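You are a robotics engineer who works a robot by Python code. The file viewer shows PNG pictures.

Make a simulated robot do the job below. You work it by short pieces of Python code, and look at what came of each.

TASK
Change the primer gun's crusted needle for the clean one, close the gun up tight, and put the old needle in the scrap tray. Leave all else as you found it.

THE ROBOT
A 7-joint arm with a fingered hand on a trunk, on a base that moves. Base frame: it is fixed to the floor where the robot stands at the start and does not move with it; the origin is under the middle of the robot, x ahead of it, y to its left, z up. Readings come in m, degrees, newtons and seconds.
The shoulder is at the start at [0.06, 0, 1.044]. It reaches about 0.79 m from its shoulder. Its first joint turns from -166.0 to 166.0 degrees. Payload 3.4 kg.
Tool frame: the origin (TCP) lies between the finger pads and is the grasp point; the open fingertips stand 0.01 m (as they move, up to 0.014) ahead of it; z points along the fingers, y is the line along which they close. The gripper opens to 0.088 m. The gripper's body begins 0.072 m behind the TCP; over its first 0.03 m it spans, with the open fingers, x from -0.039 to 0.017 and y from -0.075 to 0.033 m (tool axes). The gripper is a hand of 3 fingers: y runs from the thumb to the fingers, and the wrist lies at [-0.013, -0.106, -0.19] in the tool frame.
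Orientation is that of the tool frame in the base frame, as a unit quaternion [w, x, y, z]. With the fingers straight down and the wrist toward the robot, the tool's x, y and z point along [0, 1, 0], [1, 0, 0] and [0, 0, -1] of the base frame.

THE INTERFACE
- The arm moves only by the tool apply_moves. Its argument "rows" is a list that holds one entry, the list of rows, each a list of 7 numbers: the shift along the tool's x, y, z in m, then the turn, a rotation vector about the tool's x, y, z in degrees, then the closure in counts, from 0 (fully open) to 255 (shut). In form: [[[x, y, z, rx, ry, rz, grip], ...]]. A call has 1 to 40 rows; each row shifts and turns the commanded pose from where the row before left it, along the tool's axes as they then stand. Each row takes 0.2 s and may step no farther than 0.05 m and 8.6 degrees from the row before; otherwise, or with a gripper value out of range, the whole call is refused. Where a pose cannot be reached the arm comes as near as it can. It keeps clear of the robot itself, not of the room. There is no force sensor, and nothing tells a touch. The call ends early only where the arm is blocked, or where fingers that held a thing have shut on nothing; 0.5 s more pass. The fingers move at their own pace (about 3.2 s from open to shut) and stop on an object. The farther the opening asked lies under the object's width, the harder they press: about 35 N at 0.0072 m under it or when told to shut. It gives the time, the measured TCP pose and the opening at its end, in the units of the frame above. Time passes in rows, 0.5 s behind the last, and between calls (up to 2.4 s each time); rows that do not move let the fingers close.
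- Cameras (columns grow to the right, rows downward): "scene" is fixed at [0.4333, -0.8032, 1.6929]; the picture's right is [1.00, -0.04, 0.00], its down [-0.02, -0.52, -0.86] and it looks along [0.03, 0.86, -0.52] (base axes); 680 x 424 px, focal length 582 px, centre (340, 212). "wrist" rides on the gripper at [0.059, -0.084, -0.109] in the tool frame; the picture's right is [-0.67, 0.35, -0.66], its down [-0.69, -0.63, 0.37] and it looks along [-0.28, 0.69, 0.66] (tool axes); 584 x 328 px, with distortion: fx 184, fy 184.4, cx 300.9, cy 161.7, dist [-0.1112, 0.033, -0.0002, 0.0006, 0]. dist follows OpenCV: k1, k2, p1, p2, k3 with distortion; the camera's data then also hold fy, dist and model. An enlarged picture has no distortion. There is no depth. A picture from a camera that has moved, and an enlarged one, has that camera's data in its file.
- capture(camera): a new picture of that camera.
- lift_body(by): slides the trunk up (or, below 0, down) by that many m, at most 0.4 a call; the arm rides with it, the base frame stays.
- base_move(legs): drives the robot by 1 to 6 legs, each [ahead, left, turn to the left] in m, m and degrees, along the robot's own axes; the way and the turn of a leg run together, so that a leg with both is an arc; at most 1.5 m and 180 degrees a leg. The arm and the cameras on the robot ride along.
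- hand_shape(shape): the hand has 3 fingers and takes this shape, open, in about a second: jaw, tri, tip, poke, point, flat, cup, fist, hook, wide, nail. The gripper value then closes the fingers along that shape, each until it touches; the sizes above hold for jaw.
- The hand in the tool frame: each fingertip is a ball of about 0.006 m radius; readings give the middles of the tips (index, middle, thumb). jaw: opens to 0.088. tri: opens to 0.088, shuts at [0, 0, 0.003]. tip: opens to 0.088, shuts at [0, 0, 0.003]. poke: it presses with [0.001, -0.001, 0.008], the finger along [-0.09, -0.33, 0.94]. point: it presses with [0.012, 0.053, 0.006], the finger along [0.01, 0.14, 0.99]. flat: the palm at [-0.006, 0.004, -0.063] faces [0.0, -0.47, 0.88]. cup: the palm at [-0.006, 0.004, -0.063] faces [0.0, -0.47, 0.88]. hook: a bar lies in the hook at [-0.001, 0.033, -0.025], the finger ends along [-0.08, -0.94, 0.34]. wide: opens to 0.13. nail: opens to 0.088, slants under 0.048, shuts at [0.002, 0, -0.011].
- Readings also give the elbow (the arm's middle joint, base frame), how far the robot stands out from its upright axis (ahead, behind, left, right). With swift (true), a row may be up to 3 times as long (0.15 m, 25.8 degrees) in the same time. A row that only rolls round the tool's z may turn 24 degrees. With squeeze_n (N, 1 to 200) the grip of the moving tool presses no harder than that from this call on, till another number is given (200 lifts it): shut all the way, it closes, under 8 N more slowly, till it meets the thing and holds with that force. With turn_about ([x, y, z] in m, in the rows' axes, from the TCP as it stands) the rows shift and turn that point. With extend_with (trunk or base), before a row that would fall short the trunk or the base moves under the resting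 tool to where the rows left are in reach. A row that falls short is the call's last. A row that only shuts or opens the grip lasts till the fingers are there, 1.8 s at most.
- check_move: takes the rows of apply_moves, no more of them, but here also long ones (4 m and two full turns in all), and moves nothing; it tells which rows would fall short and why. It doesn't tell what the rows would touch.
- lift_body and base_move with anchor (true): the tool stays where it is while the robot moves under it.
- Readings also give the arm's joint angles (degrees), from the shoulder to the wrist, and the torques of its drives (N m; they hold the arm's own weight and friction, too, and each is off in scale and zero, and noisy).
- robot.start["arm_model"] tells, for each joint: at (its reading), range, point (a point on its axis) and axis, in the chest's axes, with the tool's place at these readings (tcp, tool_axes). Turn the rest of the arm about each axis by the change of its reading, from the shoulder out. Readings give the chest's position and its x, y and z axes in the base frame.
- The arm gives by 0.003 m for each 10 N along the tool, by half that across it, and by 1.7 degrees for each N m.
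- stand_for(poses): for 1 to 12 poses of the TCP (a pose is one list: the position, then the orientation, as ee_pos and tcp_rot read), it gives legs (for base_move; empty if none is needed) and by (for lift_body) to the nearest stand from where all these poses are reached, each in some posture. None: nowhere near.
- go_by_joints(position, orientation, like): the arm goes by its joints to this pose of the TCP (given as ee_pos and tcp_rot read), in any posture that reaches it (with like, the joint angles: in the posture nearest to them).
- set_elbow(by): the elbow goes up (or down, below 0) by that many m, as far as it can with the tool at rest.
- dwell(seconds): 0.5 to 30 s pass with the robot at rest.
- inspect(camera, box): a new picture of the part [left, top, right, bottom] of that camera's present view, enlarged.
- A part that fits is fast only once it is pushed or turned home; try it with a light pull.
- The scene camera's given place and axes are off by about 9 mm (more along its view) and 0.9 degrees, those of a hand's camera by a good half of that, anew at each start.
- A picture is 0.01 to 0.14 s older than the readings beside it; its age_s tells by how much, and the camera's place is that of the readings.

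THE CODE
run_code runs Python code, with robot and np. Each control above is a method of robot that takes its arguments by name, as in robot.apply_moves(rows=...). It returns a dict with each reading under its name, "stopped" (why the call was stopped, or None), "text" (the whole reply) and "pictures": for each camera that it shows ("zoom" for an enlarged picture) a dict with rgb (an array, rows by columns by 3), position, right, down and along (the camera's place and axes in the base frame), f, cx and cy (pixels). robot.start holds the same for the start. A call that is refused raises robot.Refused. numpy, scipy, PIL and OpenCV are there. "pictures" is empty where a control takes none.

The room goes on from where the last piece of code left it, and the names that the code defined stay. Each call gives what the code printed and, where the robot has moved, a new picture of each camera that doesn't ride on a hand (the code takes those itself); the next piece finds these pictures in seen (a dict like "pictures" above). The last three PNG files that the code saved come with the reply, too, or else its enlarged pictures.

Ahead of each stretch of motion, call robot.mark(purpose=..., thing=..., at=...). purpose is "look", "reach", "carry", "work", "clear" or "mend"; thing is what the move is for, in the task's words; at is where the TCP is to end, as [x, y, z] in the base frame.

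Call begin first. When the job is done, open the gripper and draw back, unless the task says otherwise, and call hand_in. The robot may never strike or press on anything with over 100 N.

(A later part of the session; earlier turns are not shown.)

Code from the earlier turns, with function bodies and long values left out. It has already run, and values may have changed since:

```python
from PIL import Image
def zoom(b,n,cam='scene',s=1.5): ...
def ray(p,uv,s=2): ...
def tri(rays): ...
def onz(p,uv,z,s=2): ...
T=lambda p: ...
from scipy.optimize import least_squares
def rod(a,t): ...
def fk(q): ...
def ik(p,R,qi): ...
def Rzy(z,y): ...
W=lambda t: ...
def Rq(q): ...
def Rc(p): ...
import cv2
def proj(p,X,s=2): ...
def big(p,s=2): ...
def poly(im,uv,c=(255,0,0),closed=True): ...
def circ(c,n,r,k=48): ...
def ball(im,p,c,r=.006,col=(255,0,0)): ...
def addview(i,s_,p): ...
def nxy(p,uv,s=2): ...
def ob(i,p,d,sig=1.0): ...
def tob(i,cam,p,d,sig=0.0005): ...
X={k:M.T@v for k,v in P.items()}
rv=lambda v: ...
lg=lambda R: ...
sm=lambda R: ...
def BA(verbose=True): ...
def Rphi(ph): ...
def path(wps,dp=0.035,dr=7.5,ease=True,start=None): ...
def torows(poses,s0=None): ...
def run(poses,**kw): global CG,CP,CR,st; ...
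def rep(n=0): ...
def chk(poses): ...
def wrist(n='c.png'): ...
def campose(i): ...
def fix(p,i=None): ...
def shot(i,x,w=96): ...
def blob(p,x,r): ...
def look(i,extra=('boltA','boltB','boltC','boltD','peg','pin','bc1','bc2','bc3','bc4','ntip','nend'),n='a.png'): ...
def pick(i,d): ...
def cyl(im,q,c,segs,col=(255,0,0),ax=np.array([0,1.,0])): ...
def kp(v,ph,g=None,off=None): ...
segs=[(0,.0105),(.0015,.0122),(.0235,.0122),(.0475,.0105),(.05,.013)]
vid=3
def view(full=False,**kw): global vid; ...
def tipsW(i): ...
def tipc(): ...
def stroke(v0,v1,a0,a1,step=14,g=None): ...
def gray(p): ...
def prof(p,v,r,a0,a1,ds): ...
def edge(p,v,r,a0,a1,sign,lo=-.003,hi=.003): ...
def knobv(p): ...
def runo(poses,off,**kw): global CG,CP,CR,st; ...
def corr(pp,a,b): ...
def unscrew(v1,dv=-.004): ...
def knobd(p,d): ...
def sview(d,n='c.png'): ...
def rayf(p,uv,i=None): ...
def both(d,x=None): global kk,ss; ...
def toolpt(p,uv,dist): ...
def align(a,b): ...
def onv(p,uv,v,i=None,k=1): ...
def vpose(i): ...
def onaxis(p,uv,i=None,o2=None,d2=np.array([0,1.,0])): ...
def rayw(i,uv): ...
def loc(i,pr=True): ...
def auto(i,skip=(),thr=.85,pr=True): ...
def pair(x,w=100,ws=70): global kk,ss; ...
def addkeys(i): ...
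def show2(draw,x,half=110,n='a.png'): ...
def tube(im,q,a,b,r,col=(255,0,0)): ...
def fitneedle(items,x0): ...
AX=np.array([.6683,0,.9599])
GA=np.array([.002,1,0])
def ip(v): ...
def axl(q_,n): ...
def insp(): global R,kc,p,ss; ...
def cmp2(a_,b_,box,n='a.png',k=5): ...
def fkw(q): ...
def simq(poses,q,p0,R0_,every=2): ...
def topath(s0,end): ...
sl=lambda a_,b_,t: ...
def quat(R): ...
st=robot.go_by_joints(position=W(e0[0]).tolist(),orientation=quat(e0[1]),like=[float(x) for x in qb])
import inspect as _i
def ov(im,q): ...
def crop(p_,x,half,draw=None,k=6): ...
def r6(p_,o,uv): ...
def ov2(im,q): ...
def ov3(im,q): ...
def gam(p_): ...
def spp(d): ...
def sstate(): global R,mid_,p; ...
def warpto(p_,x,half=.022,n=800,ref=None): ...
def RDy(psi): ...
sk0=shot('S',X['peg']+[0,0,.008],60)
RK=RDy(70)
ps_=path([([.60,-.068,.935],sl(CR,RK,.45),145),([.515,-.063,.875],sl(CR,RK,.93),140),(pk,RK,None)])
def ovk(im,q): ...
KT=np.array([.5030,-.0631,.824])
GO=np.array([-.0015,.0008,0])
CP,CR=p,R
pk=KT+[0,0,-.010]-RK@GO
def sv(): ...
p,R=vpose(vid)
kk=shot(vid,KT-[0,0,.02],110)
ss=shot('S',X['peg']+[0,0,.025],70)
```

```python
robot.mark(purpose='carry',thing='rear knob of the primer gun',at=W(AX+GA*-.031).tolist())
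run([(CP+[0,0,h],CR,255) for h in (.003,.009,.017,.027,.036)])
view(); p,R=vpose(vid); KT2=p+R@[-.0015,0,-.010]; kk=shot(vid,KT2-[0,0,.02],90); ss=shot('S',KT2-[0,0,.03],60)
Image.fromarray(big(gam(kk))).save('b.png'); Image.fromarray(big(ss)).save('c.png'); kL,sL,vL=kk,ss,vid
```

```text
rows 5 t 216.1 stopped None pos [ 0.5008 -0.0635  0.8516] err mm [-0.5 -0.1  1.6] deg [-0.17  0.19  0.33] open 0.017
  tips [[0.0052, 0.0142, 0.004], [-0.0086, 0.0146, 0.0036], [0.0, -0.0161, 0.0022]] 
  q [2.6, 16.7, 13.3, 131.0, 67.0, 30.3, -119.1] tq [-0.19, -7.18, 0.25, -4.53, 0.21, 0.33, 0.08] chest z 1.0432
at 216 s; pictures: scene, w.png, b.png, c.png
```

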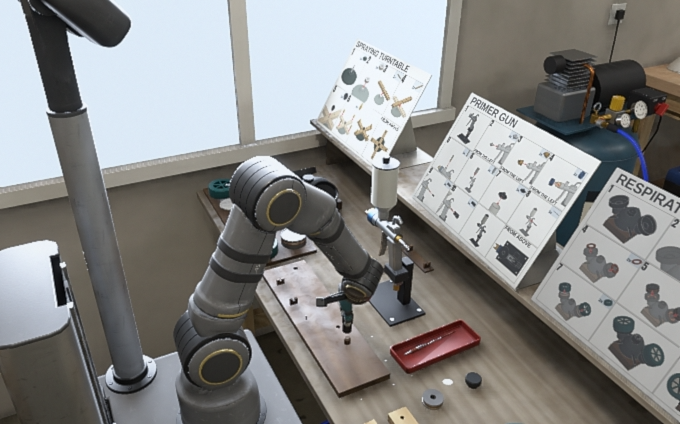

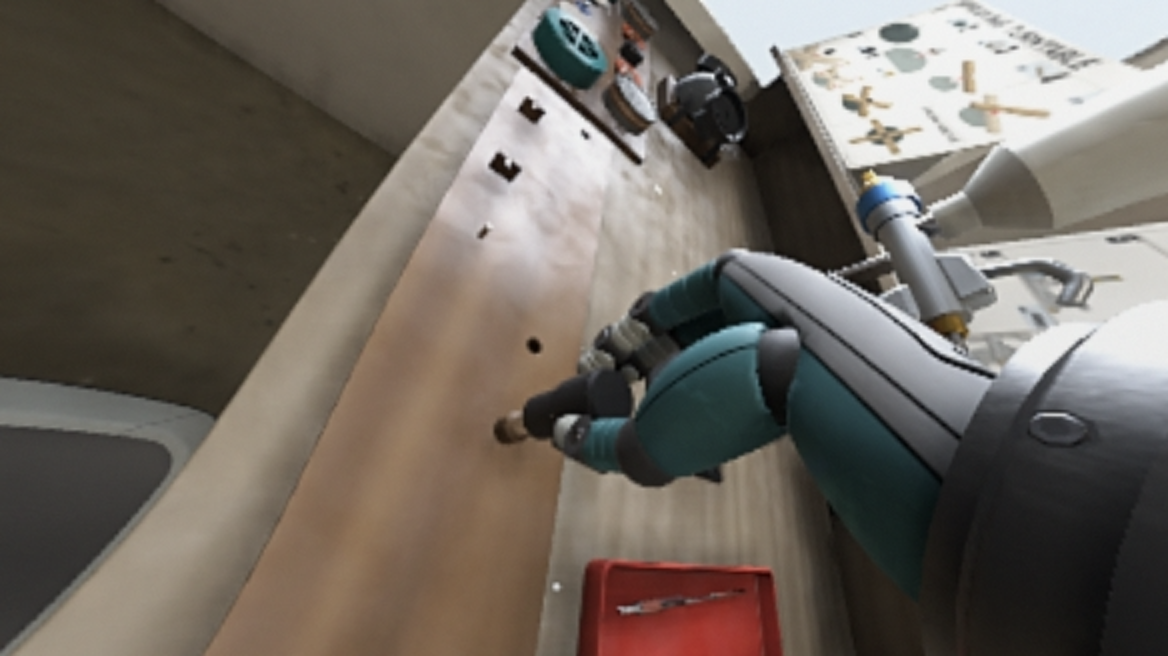

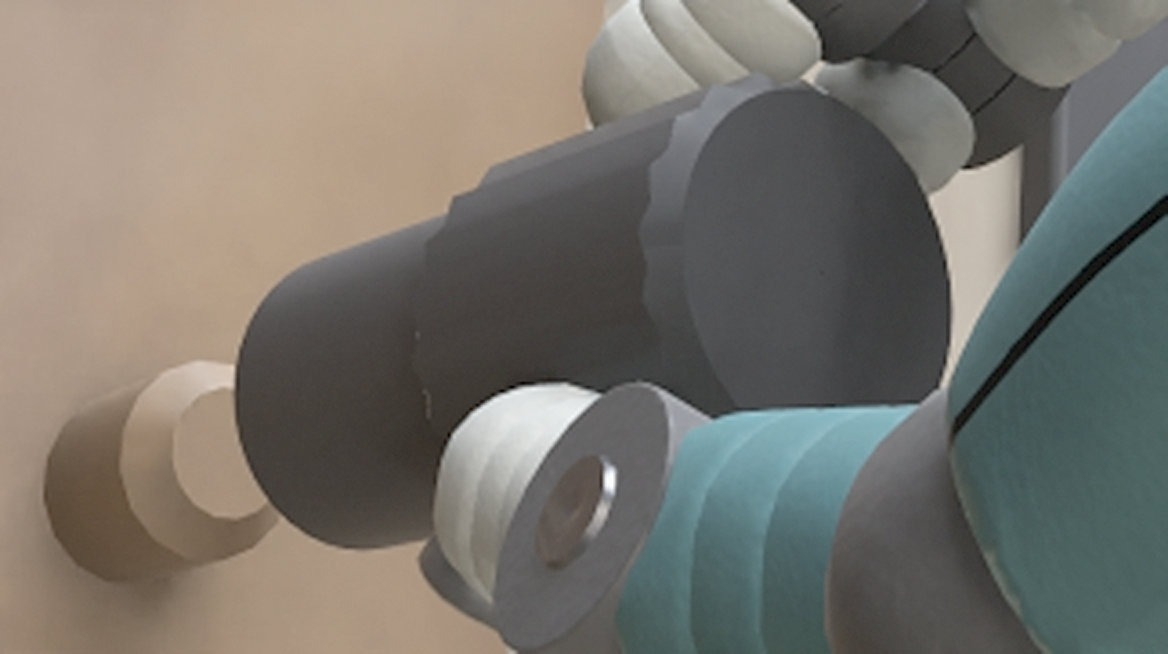

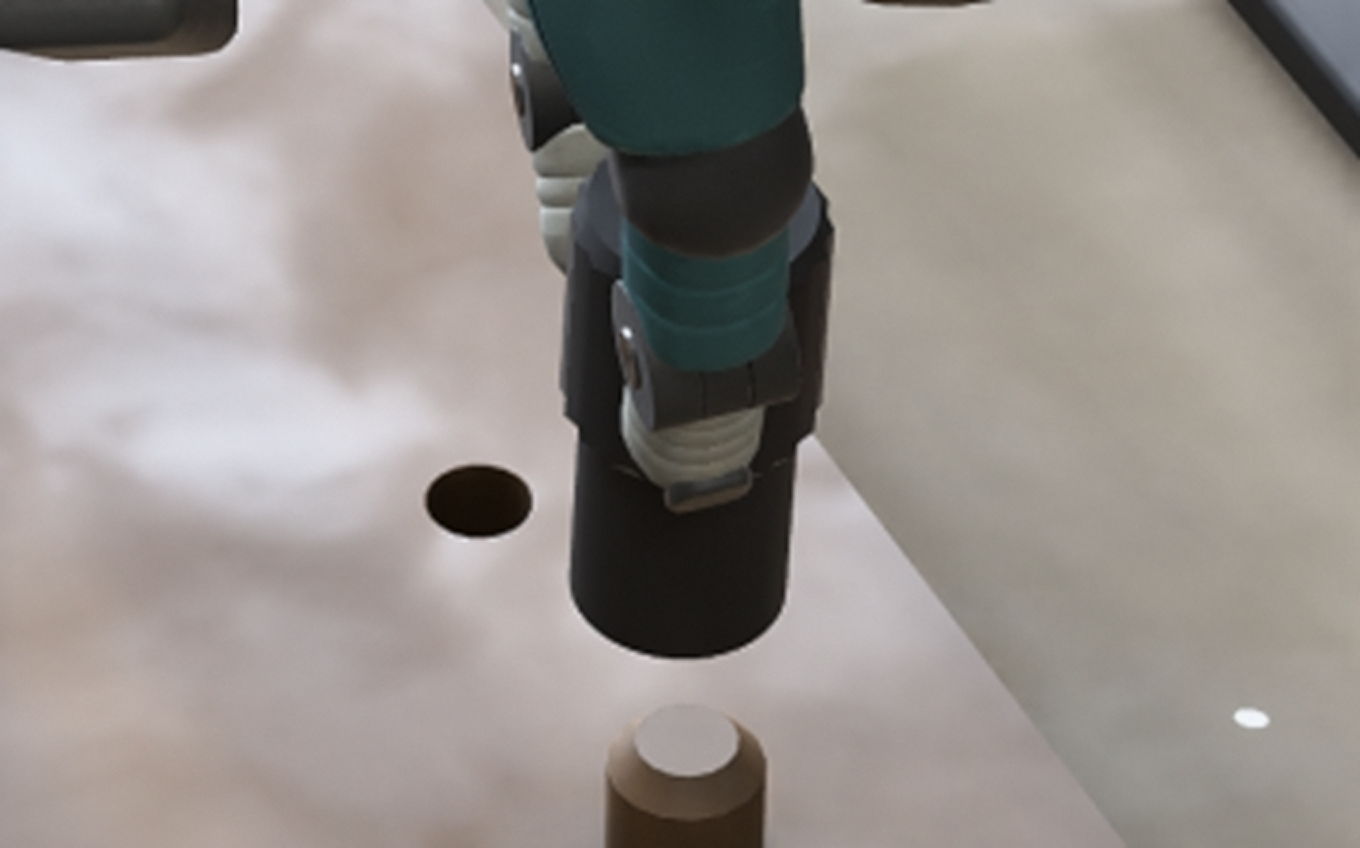

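```python
from scipy.ndimage import map_coordinates,gaussian_filter
def refine(p_,P,w=3):
    g=gaussian_filter(p_['rgb'].astype(float).mean(2),.7); gy,gx=np.gradient(g); out=[]
    for u in P:
        c=(np.array(u)+.5)/2-.5; i,j=np.round(c).astype(int); G=np.c_[gx[j-2:j+3,i-2:i+3].ravel(),gy[j-2:j+3,i-2:i+3].ravel()]
        n=np.linalg.eigh(G.T@G)[1][:,1]; t=np.arange(-w,w+.01,.05); tt=np.array([-n[1],n[0]]); v=0
        for s in(-1.5,0,1.5):
            Q=c+t[:,None]*n+s*tt; v=v+map_coordinates(gx,Q.T[::-1],order=3)*n[0]+map_coordinates(gy,Q.T[::-1],order=3)*n[1]
        out.append((c+t[np.argmax(abs(v))]*n+.5)*2-.5)
    return out
def kres(T,a,obs_,dims):
    L,rt,rm=dims; out=[]
    for kind,o,d in obs_:
        if kind=='s': n=np.cross(a,d); out.append(abs((o-T)@n)/np.linalg.norm(n)-rm)
        else:
            c=T if kind=='t' else T+a*L; x=o+d*((c-o)@a)/(d@a); e=(x-c); r_=np.linalg.norm(e); tg=np.cross(a,e/r_); n=np.cross(tg,d); n/=np.linalg.norm(n)
            out.append((r_-(rt if kind=='t' else rm))*abs(n@e/r_))
    return np.array(out)*1000
def mk(p_,**kw): return [(k,*rayf(p_,u)) for k,P in kw.items() for u in refine(p_,P)]
ob0=mk(sk0,t=[(580,252),(692,176),(806,252),(692,330),(612,198),(772,198),(612,307),(772,307)],s=[(583,490),(580,610),(796,490),(792,610)],m=[(600,662),(686,692),(770,662),(640,685),(730,685)])
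s_=least_squares(lambda x:kres(np.r_[x[:2],.824],np.array([0,0,-1.]),ob0,x[2:]),[.503,-.063,.048,.011,.0105],x_scale=1e-3); print(s_.x*1000,s_.fun.round(2)); dims=s_.x[2:]
PW=dict(m=[(290,272),(260,305),(242,350),(235,395),(243,450),(265,495),(300,530),(345,547)],s=[(330,256),(380,238),(430,220),(395,545),(415,542)],t=[(684,250),(690,185),(715,130),(750,100),(850,108),(900,158),(935,225),(950,290),(948,345),(695,325),(720,385)])
obW=mk(kL,**PW)
obS=mk(sL,s=[(579,445),(575,500),(571,560),(797,460),(792,520),(788,575)],m=[(578,608),(610,641),(680,659),(740,647),(775,618)],t=[(590,258),(820,212),(805,248)])
def fitk(obW,obS,p,R,wp=.07):
    def un(x):
        a=np.r_[x[3:5],1]; return x[:3],a/np.linalg.norm(a)
    def f(x):
        T,a=un(x); return np.r_[kres(p+R@T,R@a,obW,dims),kres(p+x[5:8]+R@T,R@a,obS,dims),x[5:8]*1000*wp]
    s_=least_squares(f,[-.0015,0,-.01,0,0,0,0,0],x_scale=[1e-3]*3+[.02]*2+[1e-3]*3); T,a=un(s_.x)
    print('top',(T*1000).round(2),'mouth',((T+a*dims[0])*1000).round(2),'tilt',np.degrees(a[:2]).round(2),'dp',(s_.x[5:]*1000).round(2),'rms',s_.fun.std().round(3),abs(s_.fun).max().round(2)); return T,a
fitk(obW,[],p,R); Kt,Ka=fitk(obW,obS,p,R)
```

```text
[503.2005 -63.0795  47.9935  11.1449  10.4609] [-0.05 -0.04  0.43 -0.02 -0.06 -0.15 -0.06 -0.14  0.05  0.09 -0.05 -0.07
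  0.07 -0.   -0.11  0.03  0.  ]
top [-3.25  0.08 -9.97] mouth [-1.54  1.11 37.98] tilt [2.05 1.23] dp [0. 0. 0.] rms 0.03 0.06
top [ -2.53  -0.97 -11.08] mouth [-1.3   0.72 36.87] tilt [1.46 2.01] dp [-0.22  0.03 -2.36] rms 0.27 1.3
at 216 s; pictures: none, as the robot has not moved
```

```python
ob0b=ob0[:2]+ob0[3:]
s_=least_squares(lambda x:kres(np.r_[x[:2],.824],np.array([0,0,-1.]),ob0b,x[2:]),[.503,-.063,.048,.011,.0105],x_scale=1e-3); print(s_.x*1000,s_.fun.round(2)); dims=s_.x[2:]
print(kres(p+R@Kt+[0,0,-.0023],R@Ka,obS,dims).round(2))
for dims in (s_.x[2:],np.array([.048,.011,.0105]),np.array([.048,.0111,.0105])):
    fitk(obW,[],p,R); Kt,Ka=fitk(obW,obS[:11],p,R)
```

```text
[503.1304 -63.0539  47.9842  11.0298  10.4612] [-0.01  0.04  0.05 -0.01 -0.02 -0.02 -0.02 -0.02  0.01  0.03  0.    0.02
 -0.   -0.06  0.01  0.02]
[ 0.1   0.14  0.16 -0.1  -0.11 -0.14  0.13  0.01 -0.16 -0.13 -0.19  1.61
  0.58 -0.32]
top [ -2.91  -0.3  -10.45] mouth [-1.39  0.89 37.49] tilt [1.81 1.42] dp [0. 0. 0.] rms 0.019 0.06
top [ -2.91  -0.29 -10.44] mouth [-1.39  0.9  37.5 ] tilt [1.82 1.41] dp [-0.63 -0.69 -0.95] rms 0.025 0.07
top [ -2.88  -0.3  -10.47] mouth [-1.44  0.94 37.49] tilt [1.73 1.48] dp [0. 0. 0.] rms 0.019 0.06
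top [ -2.89  -0.28 -10.45] mouth [-1.44  0.95 37.52] tilt [1.73 1.47] dp [-0.53 -0.43 -1.19] rms 0.028 0.08
top [ -3.18   0.03 -10.05] mouth [-1.56  1.13 37.91] tilt [1.93 1.31] dp [0. 0. 0.] rms 0.018 0.06
top [ -3.18   0.04 -10.04] mouth [-1.57  1.13 37.92] tilt [1.93 1.31] dp [-0.6  -0.3  -1.06] rms 0.026 0.07
at 216 s; pictures: none, as the robot has not moved
```

```python
dims=np.array([.048,.01103,.01046]); Kt,Ka=fitk(obW,obS[:11],p,R); Km=Kt+Ka*.048
def RKp(ph): return align(Rphi(ph)@Ka,GA)@Rphi(ph)
def km(v,ph,g=255,off=0):
    R_=RKp(ph); return (AX+GA*v-R_@Km+off,R_,g)
e_=km(-.046,-30)
ps_=path([([.525,-.072,.885],sl(CR,e_[1],.15),None),([.61,-.09,.942],sl(CR,e_[1],.65),None),e_])
simq(ps_,np.array(st['joint angles']),CP,CR,3); print(np.array([a+b@Km for a,b,c in ps_]).round(3))
run(ps_); view(); p,R=auto(vid,skip=('boss',)); pair(AX+GA*-.035,130,70)
```

```text
top [ -2.91  -0.28 -10.44] mouth [-1.4   0.91 37.52] tilt [1.81 1.42] dp [-0.64 -0.69 -0.94] rms 0.026 0.07
0 [   5.   17.   13.  130.   68.   35. -119.]
3 [  14.   24.   10.  120.   74.   56. -114.]
6 [  21.   36.   11.  109.   84.   71. -107.]
9 [  25.   49.   16.  102.   96.   79. -100.]
12 [ 26.  57.  21.  98. 106.  81. -96.]
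[[ 0.509 -0.063  0.824]
 [ 0.521 -0.064  0.844]
 [ 0.534 -0.063  0.86 ]
 [ 0.548 -0.063  0.874]
 [ 0.562 -0.063  0.887]
 [ 0.576 -0.062  0.899]
 [ 0.591 -0.061  0.91 ]
 [ 0.606 -0.059  0.921]
 [ 0.621 -0.056  0.931]
 [ 0.636 -0.053  0.942]
 [ 0.651 -0.05   0.951]
 [ 0.663 -0.047  0.957]
 [ 0.668 -0.046  0.96 ]]
rows 13 t 219.5 stopped None pos [ 0.6663 -0.0838  0.9629] err mm [-0.6 -0.3  0.8] deg [-0.04  0.22  0.4 ] open 0.0172
  tips [[0.0047, 0.0131, 0.0035], [-0.0104, 0.0139, 0.0033], [-0.0005, -0.016, 0.0022]] 
  q [26.2, 57.5, 21.4, 97.9, 105.3, 80.7, -95.9] tq [-0.12, -11.15, 2.2, -3.39, 0.31, 0.68, 0.02] chest z 1.0432
no loc {'d9': 0.96}
at 220 s; pictures: scene, w.png, b.png, c.png
```

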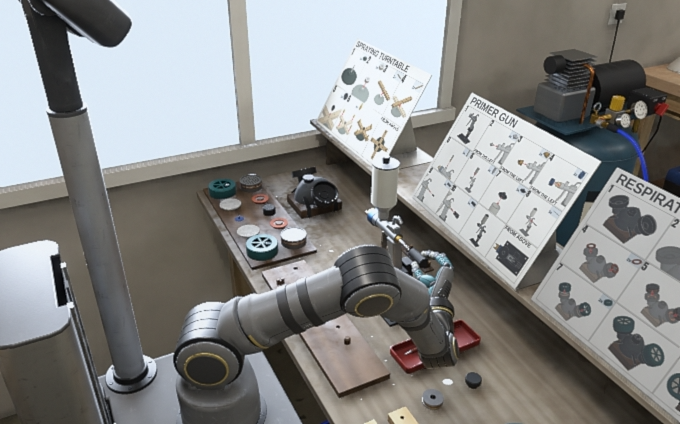

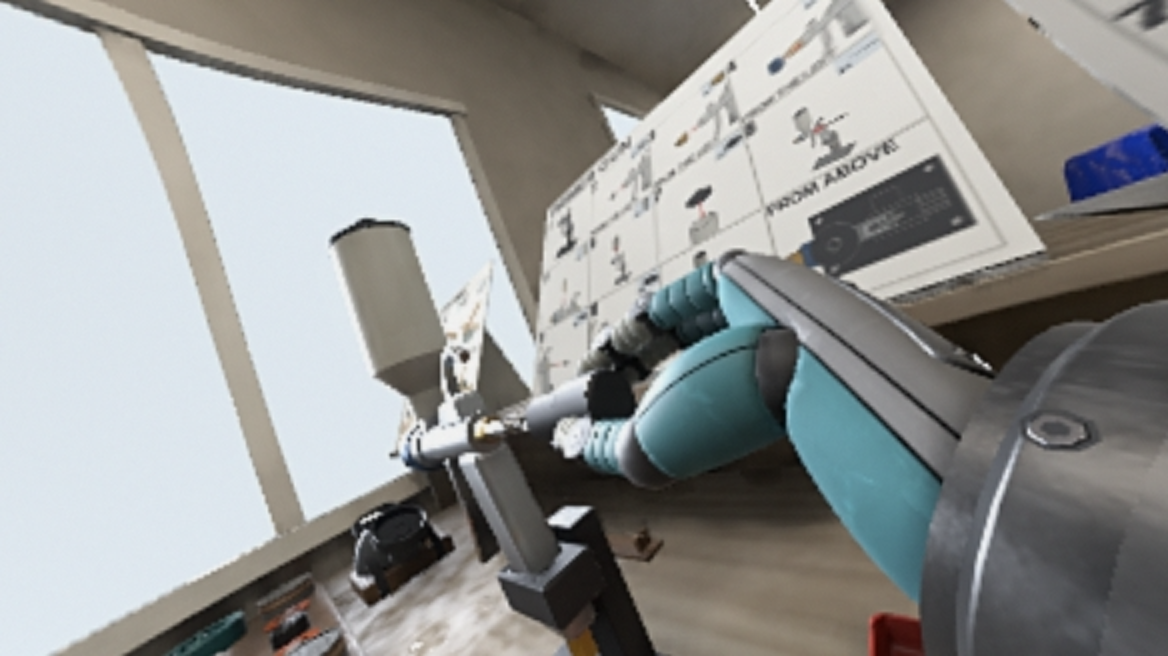

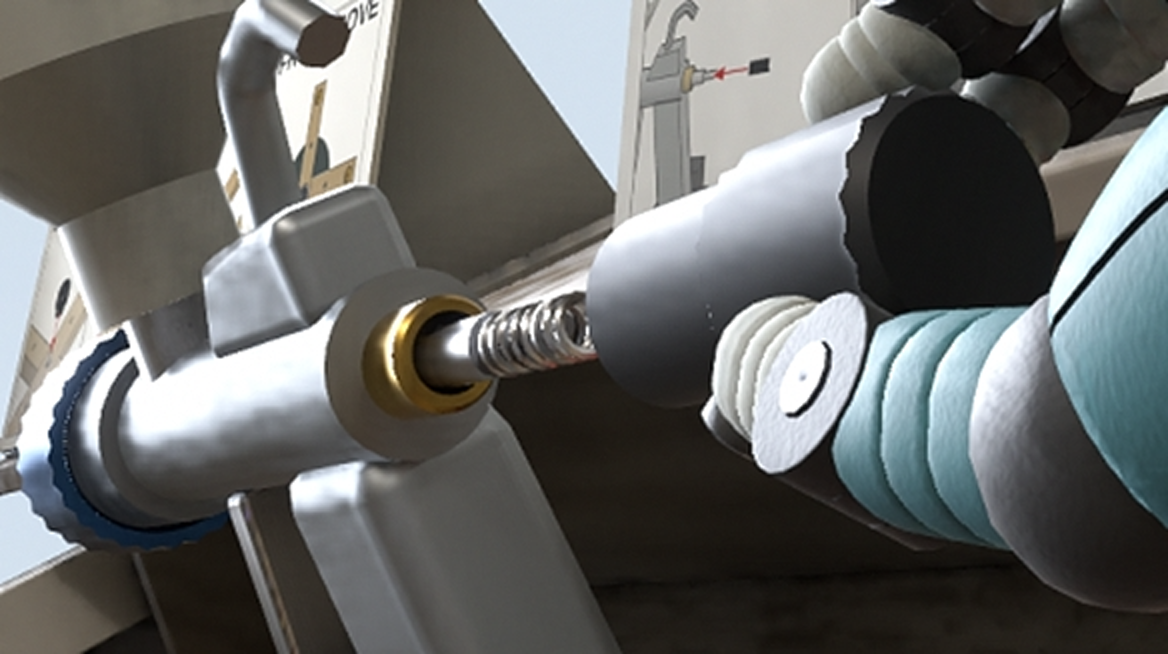

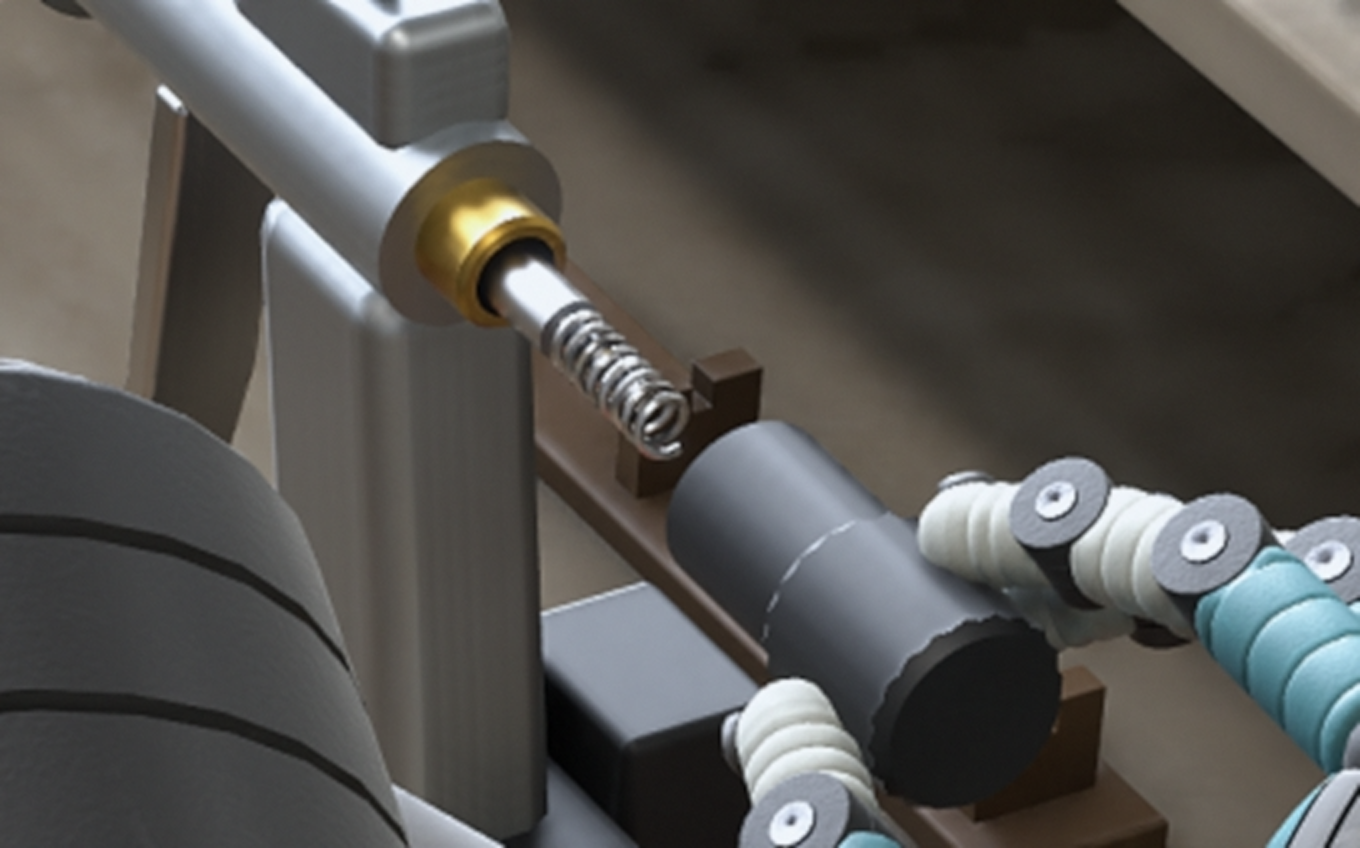

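```python
def snap(p_,P3,N3,w=4,mn=1.5):
    q=fix(p_); g=[gaussian_filter(255*(p_['rgb'][...,k]/255.)**.8,.7) for k in range(3)]; out=[]
    for x,n3 in zip(P3,N3):
        c=proj(q,x,1); tt=proj(q,x+n3*1e-4,1)-c; tt/=np.linalg.norm(tt); n=np.array([-tt[1],tt[0]]); t=np.arange(-w-.5,w+.51,.1)
        if not(6<c[0]<p_['rgb'].shape[1]-6 and 6<c[1]<p_['rgb'].shape[0]-6): continue
        pr=np.array([sum(map_coordinates(G,(c+t[:,None]*n+s*tt).T[::-1],order=1) for s in(-2,-1,0,1,2))/5 for G in g]); d=np.linalg.norm(pr[:,10:]-pr[:,:-10],axis=0); d=gaussian_filter(d,3); j=d.argmax()
        if 0<j<len(d)-1 and d[j]>mn: out.append((c+t[j+5]*n+.5)*2-.5)
    return out
def basis(p_,c,a):
    e1=fix(p_)['position']-c; e1=e1-a*(a@e1); e1/=np.linalg.norm(e1); return e1,np.cross(a,e1)
def arc(p_,c,a,r,angs,**kw):
    e1,e2=basis(p_,c,a); th=np.radians(angs); return snap(p_,[c+r*(e1*np.cos(t)+e2*np.sin(t)) for t in th],[-e1*np.sin(t)+e2*np.cos(t) for t in th],**kw)
def side(p_,c,a,r,ds,sg=(1,-1),**kw):
    e1,e2=basis(p_,c,a); D=(fix(p_)['position']-c)@e1; k=r/D
    P=[c+a*d+r*(s*e2*np.sqrt(1-k*k)+e1*k) for d in ds for s in sg]; return snap(p_,P,[a]*len(P),**kw)
def cres(c,a,r,rays):
    out=[]
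    for o,d in rays:
        x=o+d*((c-o)@a)/(d@a); e=x-c; r_=np.linalg.norm(e); n=np.cross(np.cross(a,e/r_),d); n/=np.linalg.norm(n); out.append((r_-r)*abs(n@e/r_)*1000)
    return np.array(out)
def dots(p_,P,n):
    im=big(gam(p_))
    for u in P: cv2.circle(im,tuple(np.round(np.array(u)*16).astype(int).tolist()),24,(255,0,0),-1,cv2.LINE_AA,4)
    Image.fromarray(im).save(n)
Pb=arc(ss,AX+GA*.011,GA,.013,np.arange(-125,130,10),w=5)
s_=least_squares(lambda x:cres(AX+GA*x[0]+basis(ss,AX,GA)[1]*x[2],GA,x[1],[rayf(ss,u) for u in Pb]),[.011,.013,0],x_scale=1e-3,loss='cauchy',f_scale=.05); print(s_.x*1000,s_.fun.round(2)); BF=AX+GA*s_.x[0]+basis(ss,AX,GA)[1]*s_.x[2]; rB=s_.x[1]
def kfit(bangs=np.arange(-125,130,10),w0=9):
    global Kt,Ka,Km,p,R
    p0,R=vpose(vid); x=np.r_[Kt,Ka[:2]/Ka[2],0,0,0]
    def un(x): a=np.r_[x[3:5],1]; return x[:3],a/np.linalg.norm(a),x[5:]
    for w in (w0,4,2.5):
        T,a,dp=un(x); Tw,aw=p0+R@T,R@a; Mw=Tw+aw*.048
        W_=dict(t=arc(kk,Tw,aw,dims[1],np.r_[-20:90:12,125:220:12],w=min(w,5)),m=arc(kk,Mw,aw,dims[2],np.arange(-75,80,12),w=w),s=side(kk,Mw,aw,dims[2],[-.002,-.005,-.008,-.011,-.014],(1,),w=w)+side(kk,Mw,aw,dims[2],[-.001,-.003],(-1,),w=w))
        S_=dict(t=arc(ss,Tw+dp,aw,dims[1],np.r_[-60:61:15,140:221:15],w=min(w,4)) if w<w0 else [],m=arc(ss,Mw+dp,aw,dims[2],np.arange(-75,80,12),w=w),s=side(ss,Mw+dp,aw,dims[2],[-.002,-.005,-.008,-.011,-.014],w=w))
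        B_=arc(kk,BF-dp,GA,rB,bangs,w=w); rB_=[rayf(kk,u) for u in B_]
        oW=[(k,*rayf(kk,u)) for k in W_ for u in W_[k]]; oS=[(k,*rayf(ss,u)) for k in S_ for u in S_[k]]
        def f(x):
            T,a,dp=un(x); return np.r_[kres(p0+R@T,R@a,oW,dims),kres(p0+dp+R@T,R@a,oS,dims),cres(BF-dp,GA,rB,rB_),dp*20]
        s_=least_squares(f,x,x_scale=[1e-3]*3+[.02]*2+[1e-3]*3,loss='cauchy',f_scale=.4 if w==w0 else .07); x=s_.x
    Kt,Ka,dp=un(x); Km=Kt+Ka*.048; p=p0+dp; m=p+R@Km; e=m-BF; e=e-GA*(e@GA)
    print('n',len(s_.fun),'med',np.median(abs(s_.fun)).round(3),'out',(abs(s_.fun)>.2).sum(),'Kt',(Kt*1000).round(2),'Km',(Km*1000).round(2),'dp',(dp*1000).round(2))
    print('mouth v',round(m[1]*1000,2),'off u,z',(e[[0,2]]*1000).round(2),'tilt u,z',np.degrees((R@Ka-GA)[[0,2]]).round(2),'hand err',((p-CP)*1000).round(2))
    dots(kk,sum(W_.values(),[])+B_,'b.png'); dots(ss,sum(S_.values(),[]),'c.png')
kfit()
```

```text
[11.7156 12.4617 -0.0185] [ 0.   -0.04 -0.02  0.   -0.    0.05  1.03  0.02  0.02 -0.   -0.   -0.01
 -0.02 -0.04 -0.02  0.01  0.02 -0.03  0.02 -0.02  0.06  0.01 -0.01 -0.
 -0.01  0.01]
n 96 med 0.028 out 4 Kt [ -2.82  -1.03 -11.14] Km [-3.03  0.86 36.83] dp [ 0.32  0.18 -0.36]
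mouth v -46.76 off u,z [ 0.49 -1.48] tilt u,z [ 1.32 -1.4 ] hand err [-0.01 -0.02 -0.06]
at 220 s; pictures: b.png, c.png
```

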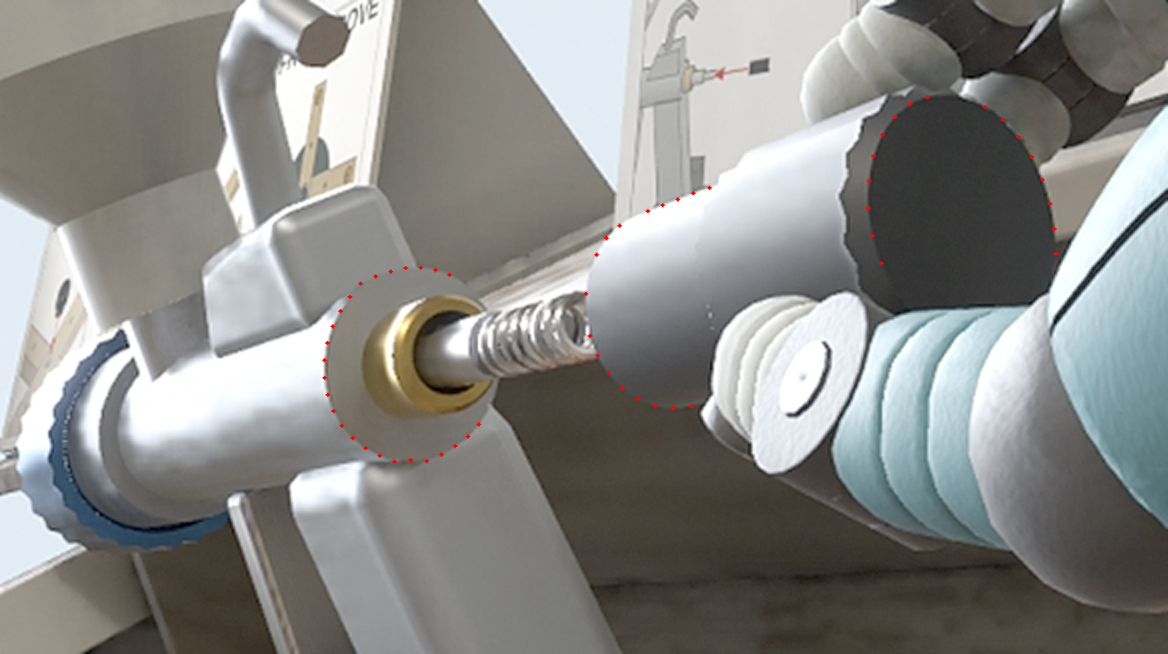

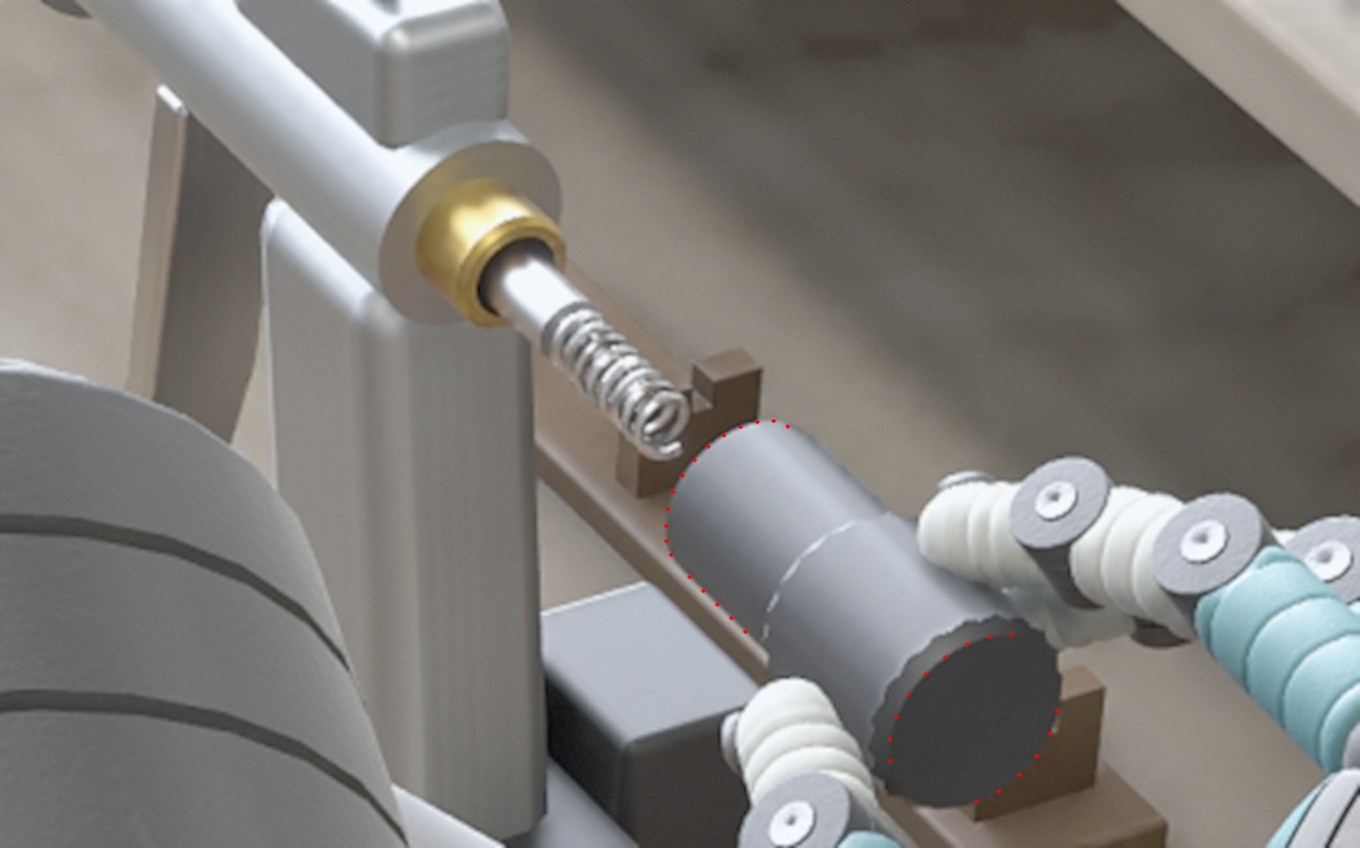

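```python
CP,CR=p,R
run([km(v,-30) for v in (-.042,-.035,-.027,-.019,-.011,-.005,-.002)])
view(); pair(AX+GA*-.016,110,60); kfit(np.arange(-80,85,8))
```

```text
rows 7 t 221.4 stopped None pos [ 0.6681 -0.0395  0.9621] err mm [ 0.8 -0.7 -0.6] deg [ 0.09  0.01 -0.5 ] open 0.0176
  tips [[0.0046, 0.0141, 0.0028], [-0.0089, 0.0147, 0.0032], [0.0003, -0.0164, 0.0024]] 
  q [22.4, 59.4, 24.6, 97.2, 108.6, 78.4, -98.7] tq [-0.19, -10.74, 2.44, -3.51, 0.31, 0.66, 0.03] chest z 1.0432
n 91 med 0.032 out 5 Kt [ -2.13  -0.65 -10.85] Km [-2.36  1.33 37.11] dp [-1.04 -0.14  0.25]
mouth v -1.37 off u,z [0.14 1.66] tilt u,z [0.51 0.16] hand err [-0.2   0.34  0.76]
at 221 s; pictures: scene, w.png, b.png, c.png
```

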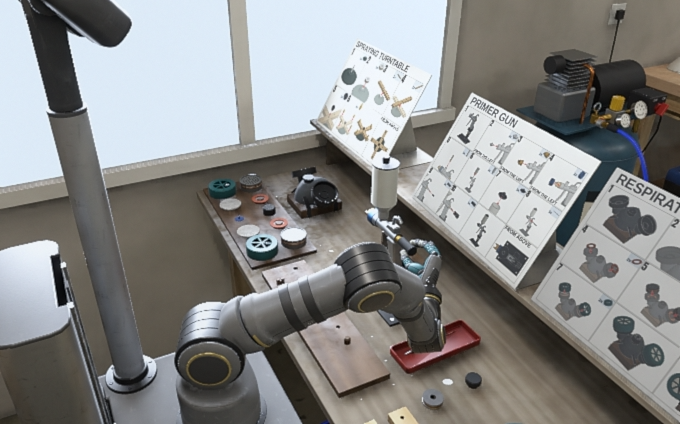

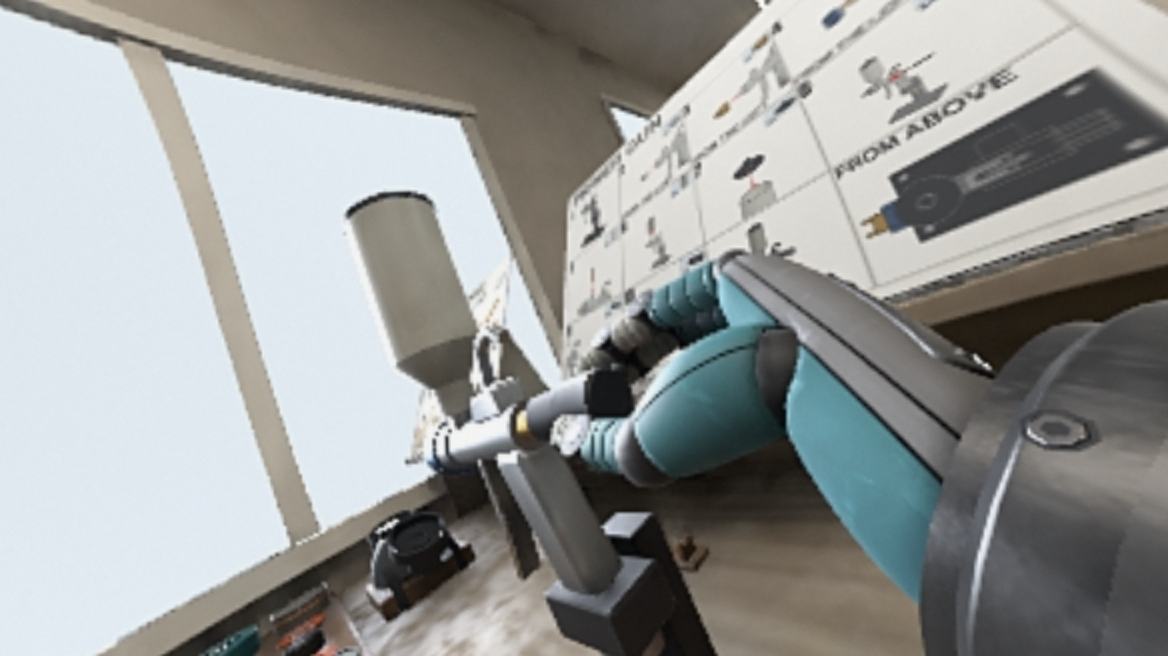

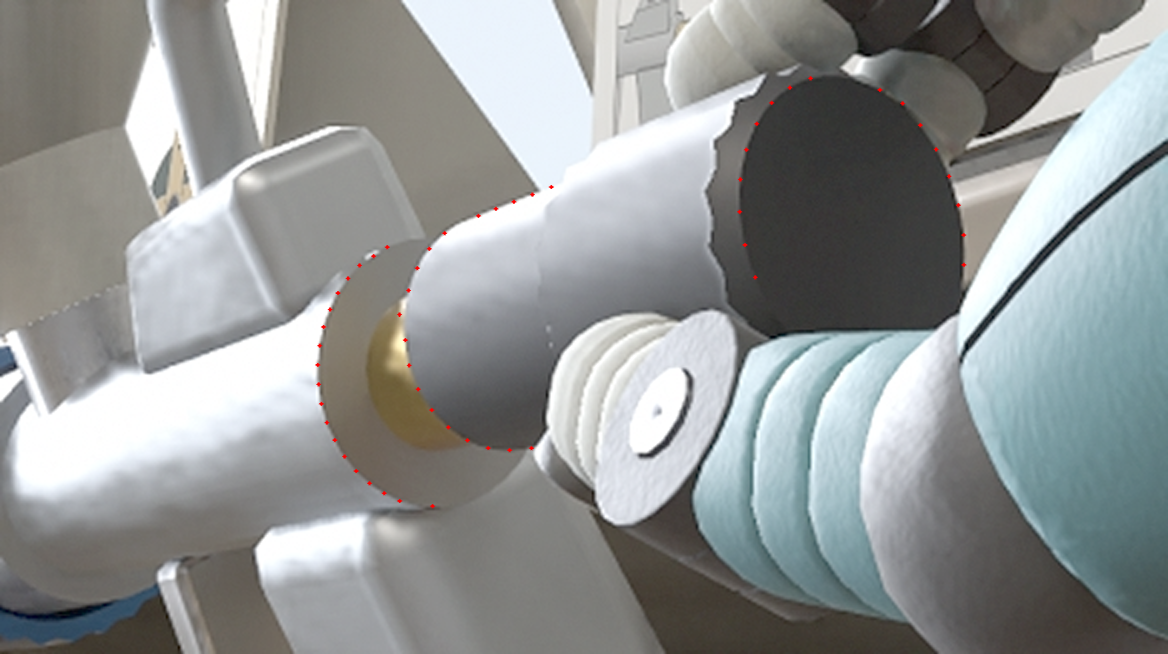

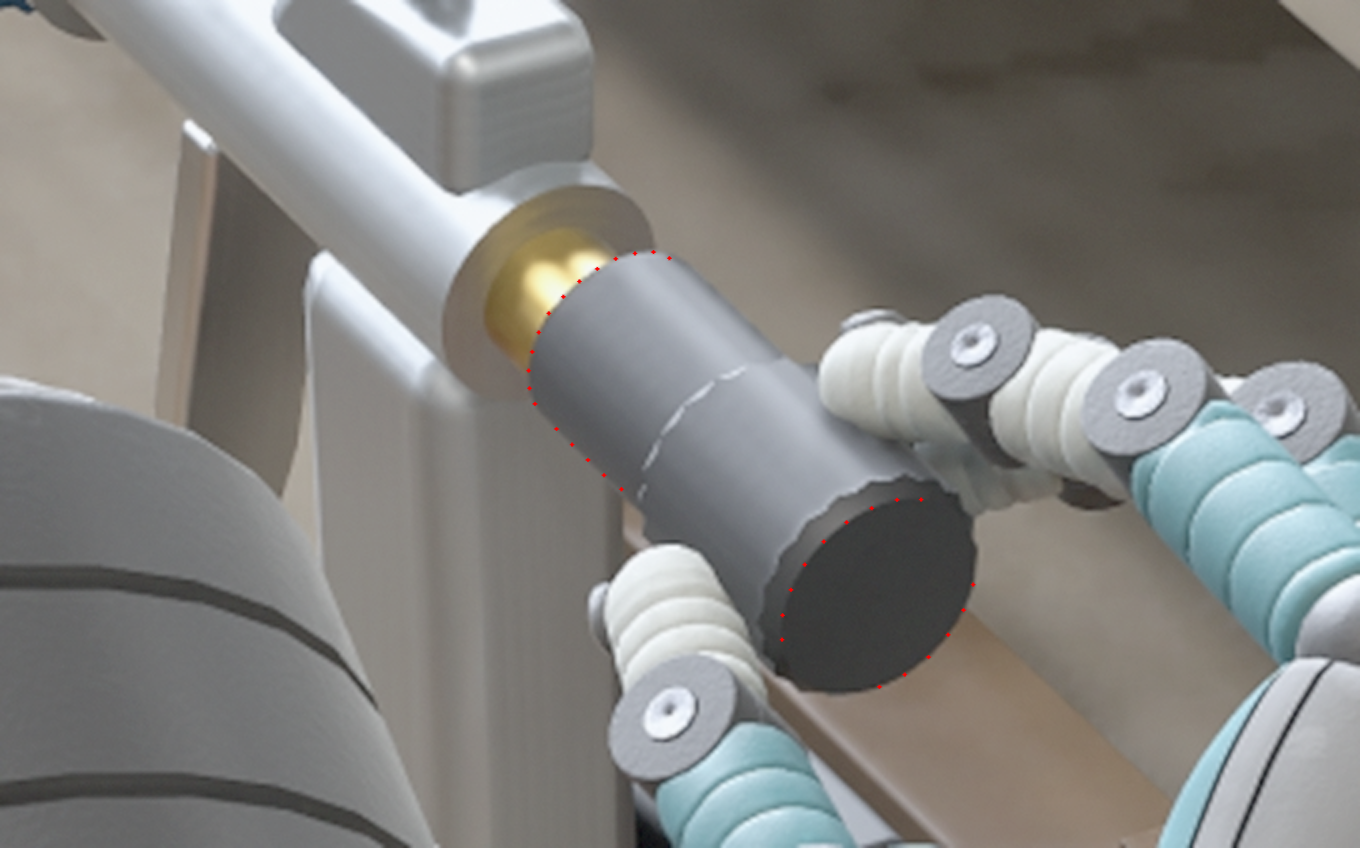

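```python
CP,CR=p,R
run([km(v,-30) for v in (-.0005,.0008)])
view(); pair(AX+GA*-.016,110,60); kfit(np.arange(-80,85,8))
```

```text
rows 2 t 222.3 stopped None pos [ 0.6668 -0.0357  0.9605] err mm [-0.5  0.6 -1.4] deg [ 0.19 -0.03  0.  ] open 0.0176
  tips [[0.0046, 0.0141, 0.0028], [-0.0089, 0.0147, 0.0032], [0.0003, -0.0164, 0.0024]] 
  q [22.0, 59.9, 24.6, 96.6, 108.2, 78.4, -98.5] tq [-0.11, -10.4, 2.69, -3.81, 0.25, 0.72, 0.08] chest z 1.0432
n 94 med 0.024 out 4 Kt [ -2.48  -0.62 -10.74] Km [-1.57  1.07 37.22] dp [-0.15 -0.04  0.31]
mouth v 1.56 off u,z [-0.84  0.25] tilt u,z [-1.01  1.15] hand err [-0.2   0.66 -0.41]
at 222 s; pictures: scene, w.png, b.png, c.png
```

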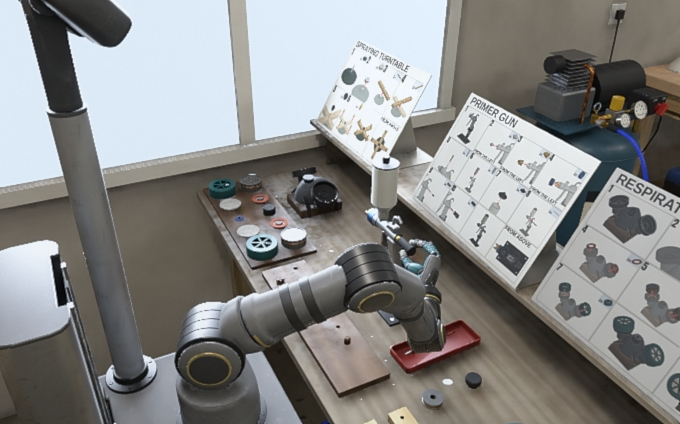

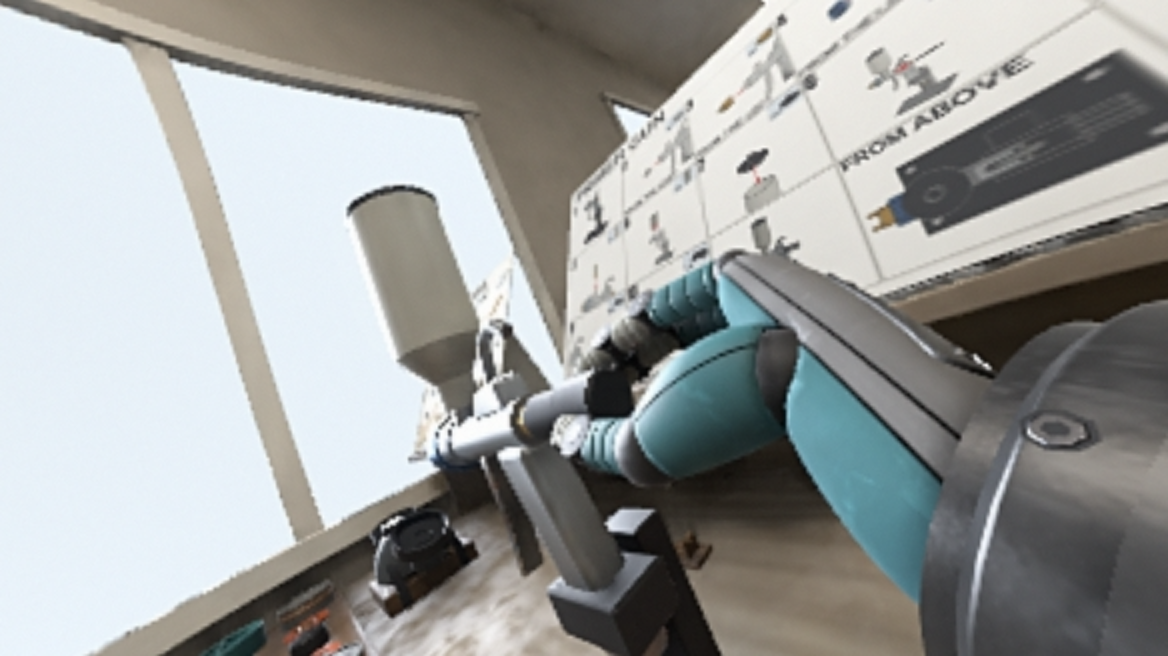

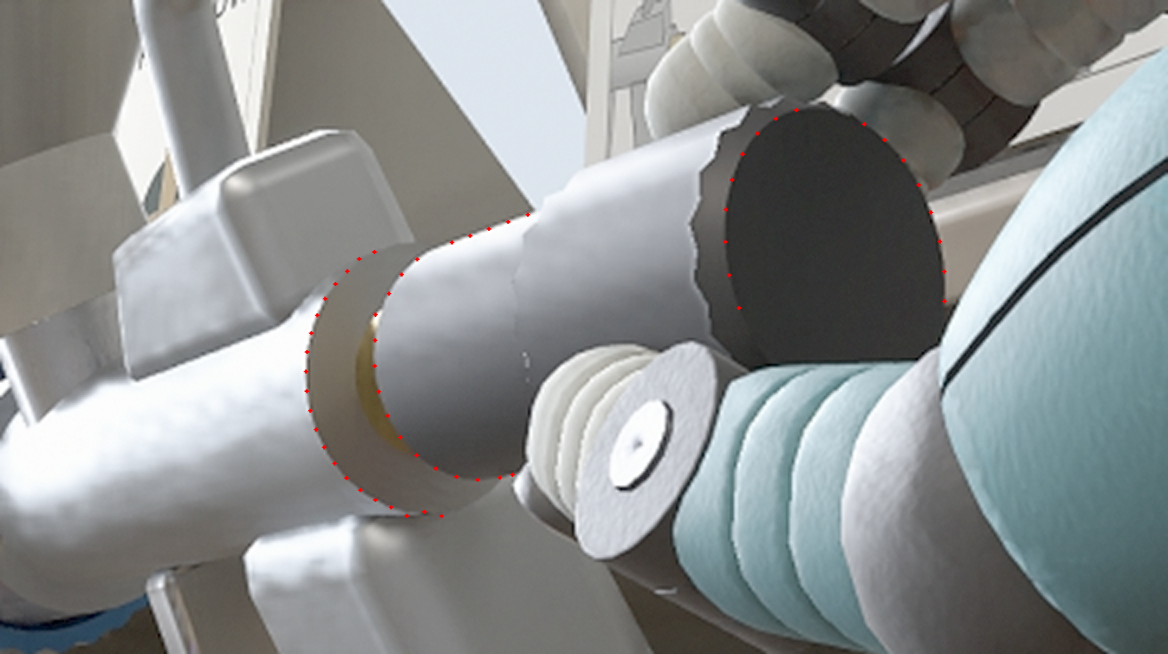

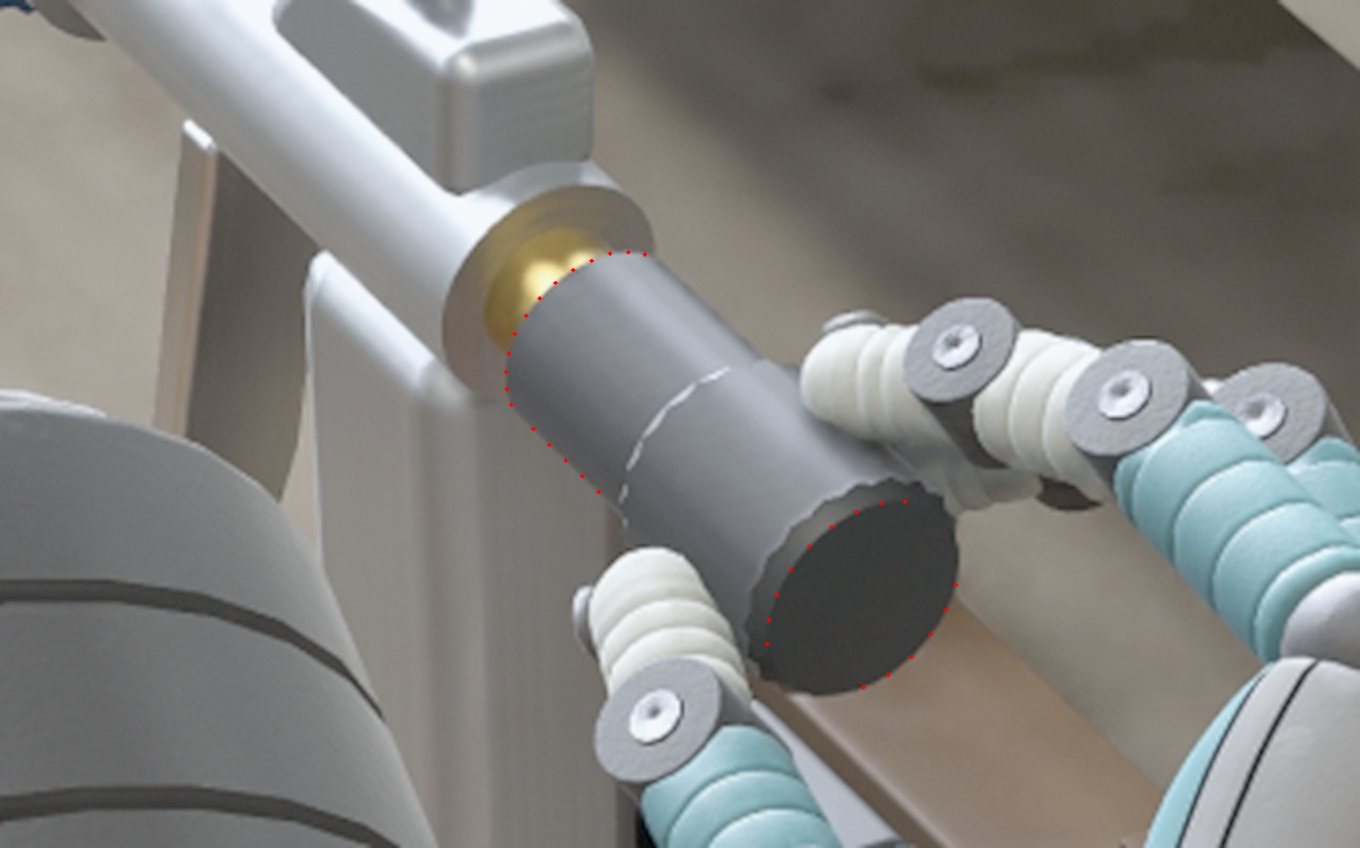

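```python
CP,CR=p,R
d_=np.array([.0006,0,.0001])
run([(CP+d_+GA*h,CR,255) for h in (.0008,.0022,.0036,.0045)])
view(); pair(AX+GA*-.016,110,60); kfit(np.arange(-80,85,8))
```

```text
rows 4 t 223.3 stopped None pos [ 0.6673 -0.0309  0.961 ] err mm [-0.4  0.3 -0.6] deg [ 0.07 -0.13  0.04] open 0.0182
  tips [[0.0046, 0.0141, 0.0028], [-0.0089, 0.0147, 0.0032], [0.0003, -0.0164, 0.0024]] 
  q [21.6, 60.0, 24.9, 96.5, 108.6, 78.0, -98.8] tq [-0.53, -9.87, 2.26, -3.1, 0.23, 0.19, -0.04] chest z 1.0432
n 91 med 0.019 out 1 Kt [ -2.1   -0.6  -10.79] Km [-2.18  1.29 37.17] dp [ 0.02 -0.38 -0.46]
mouth v 5.7 off u,z [-0.07  0.1 ] tilt u,z [-0.26  0.25] hand err [-0.3  -0.32  0.16]
at 223 s; pictures: scene, w.png, b.png, c.png
```

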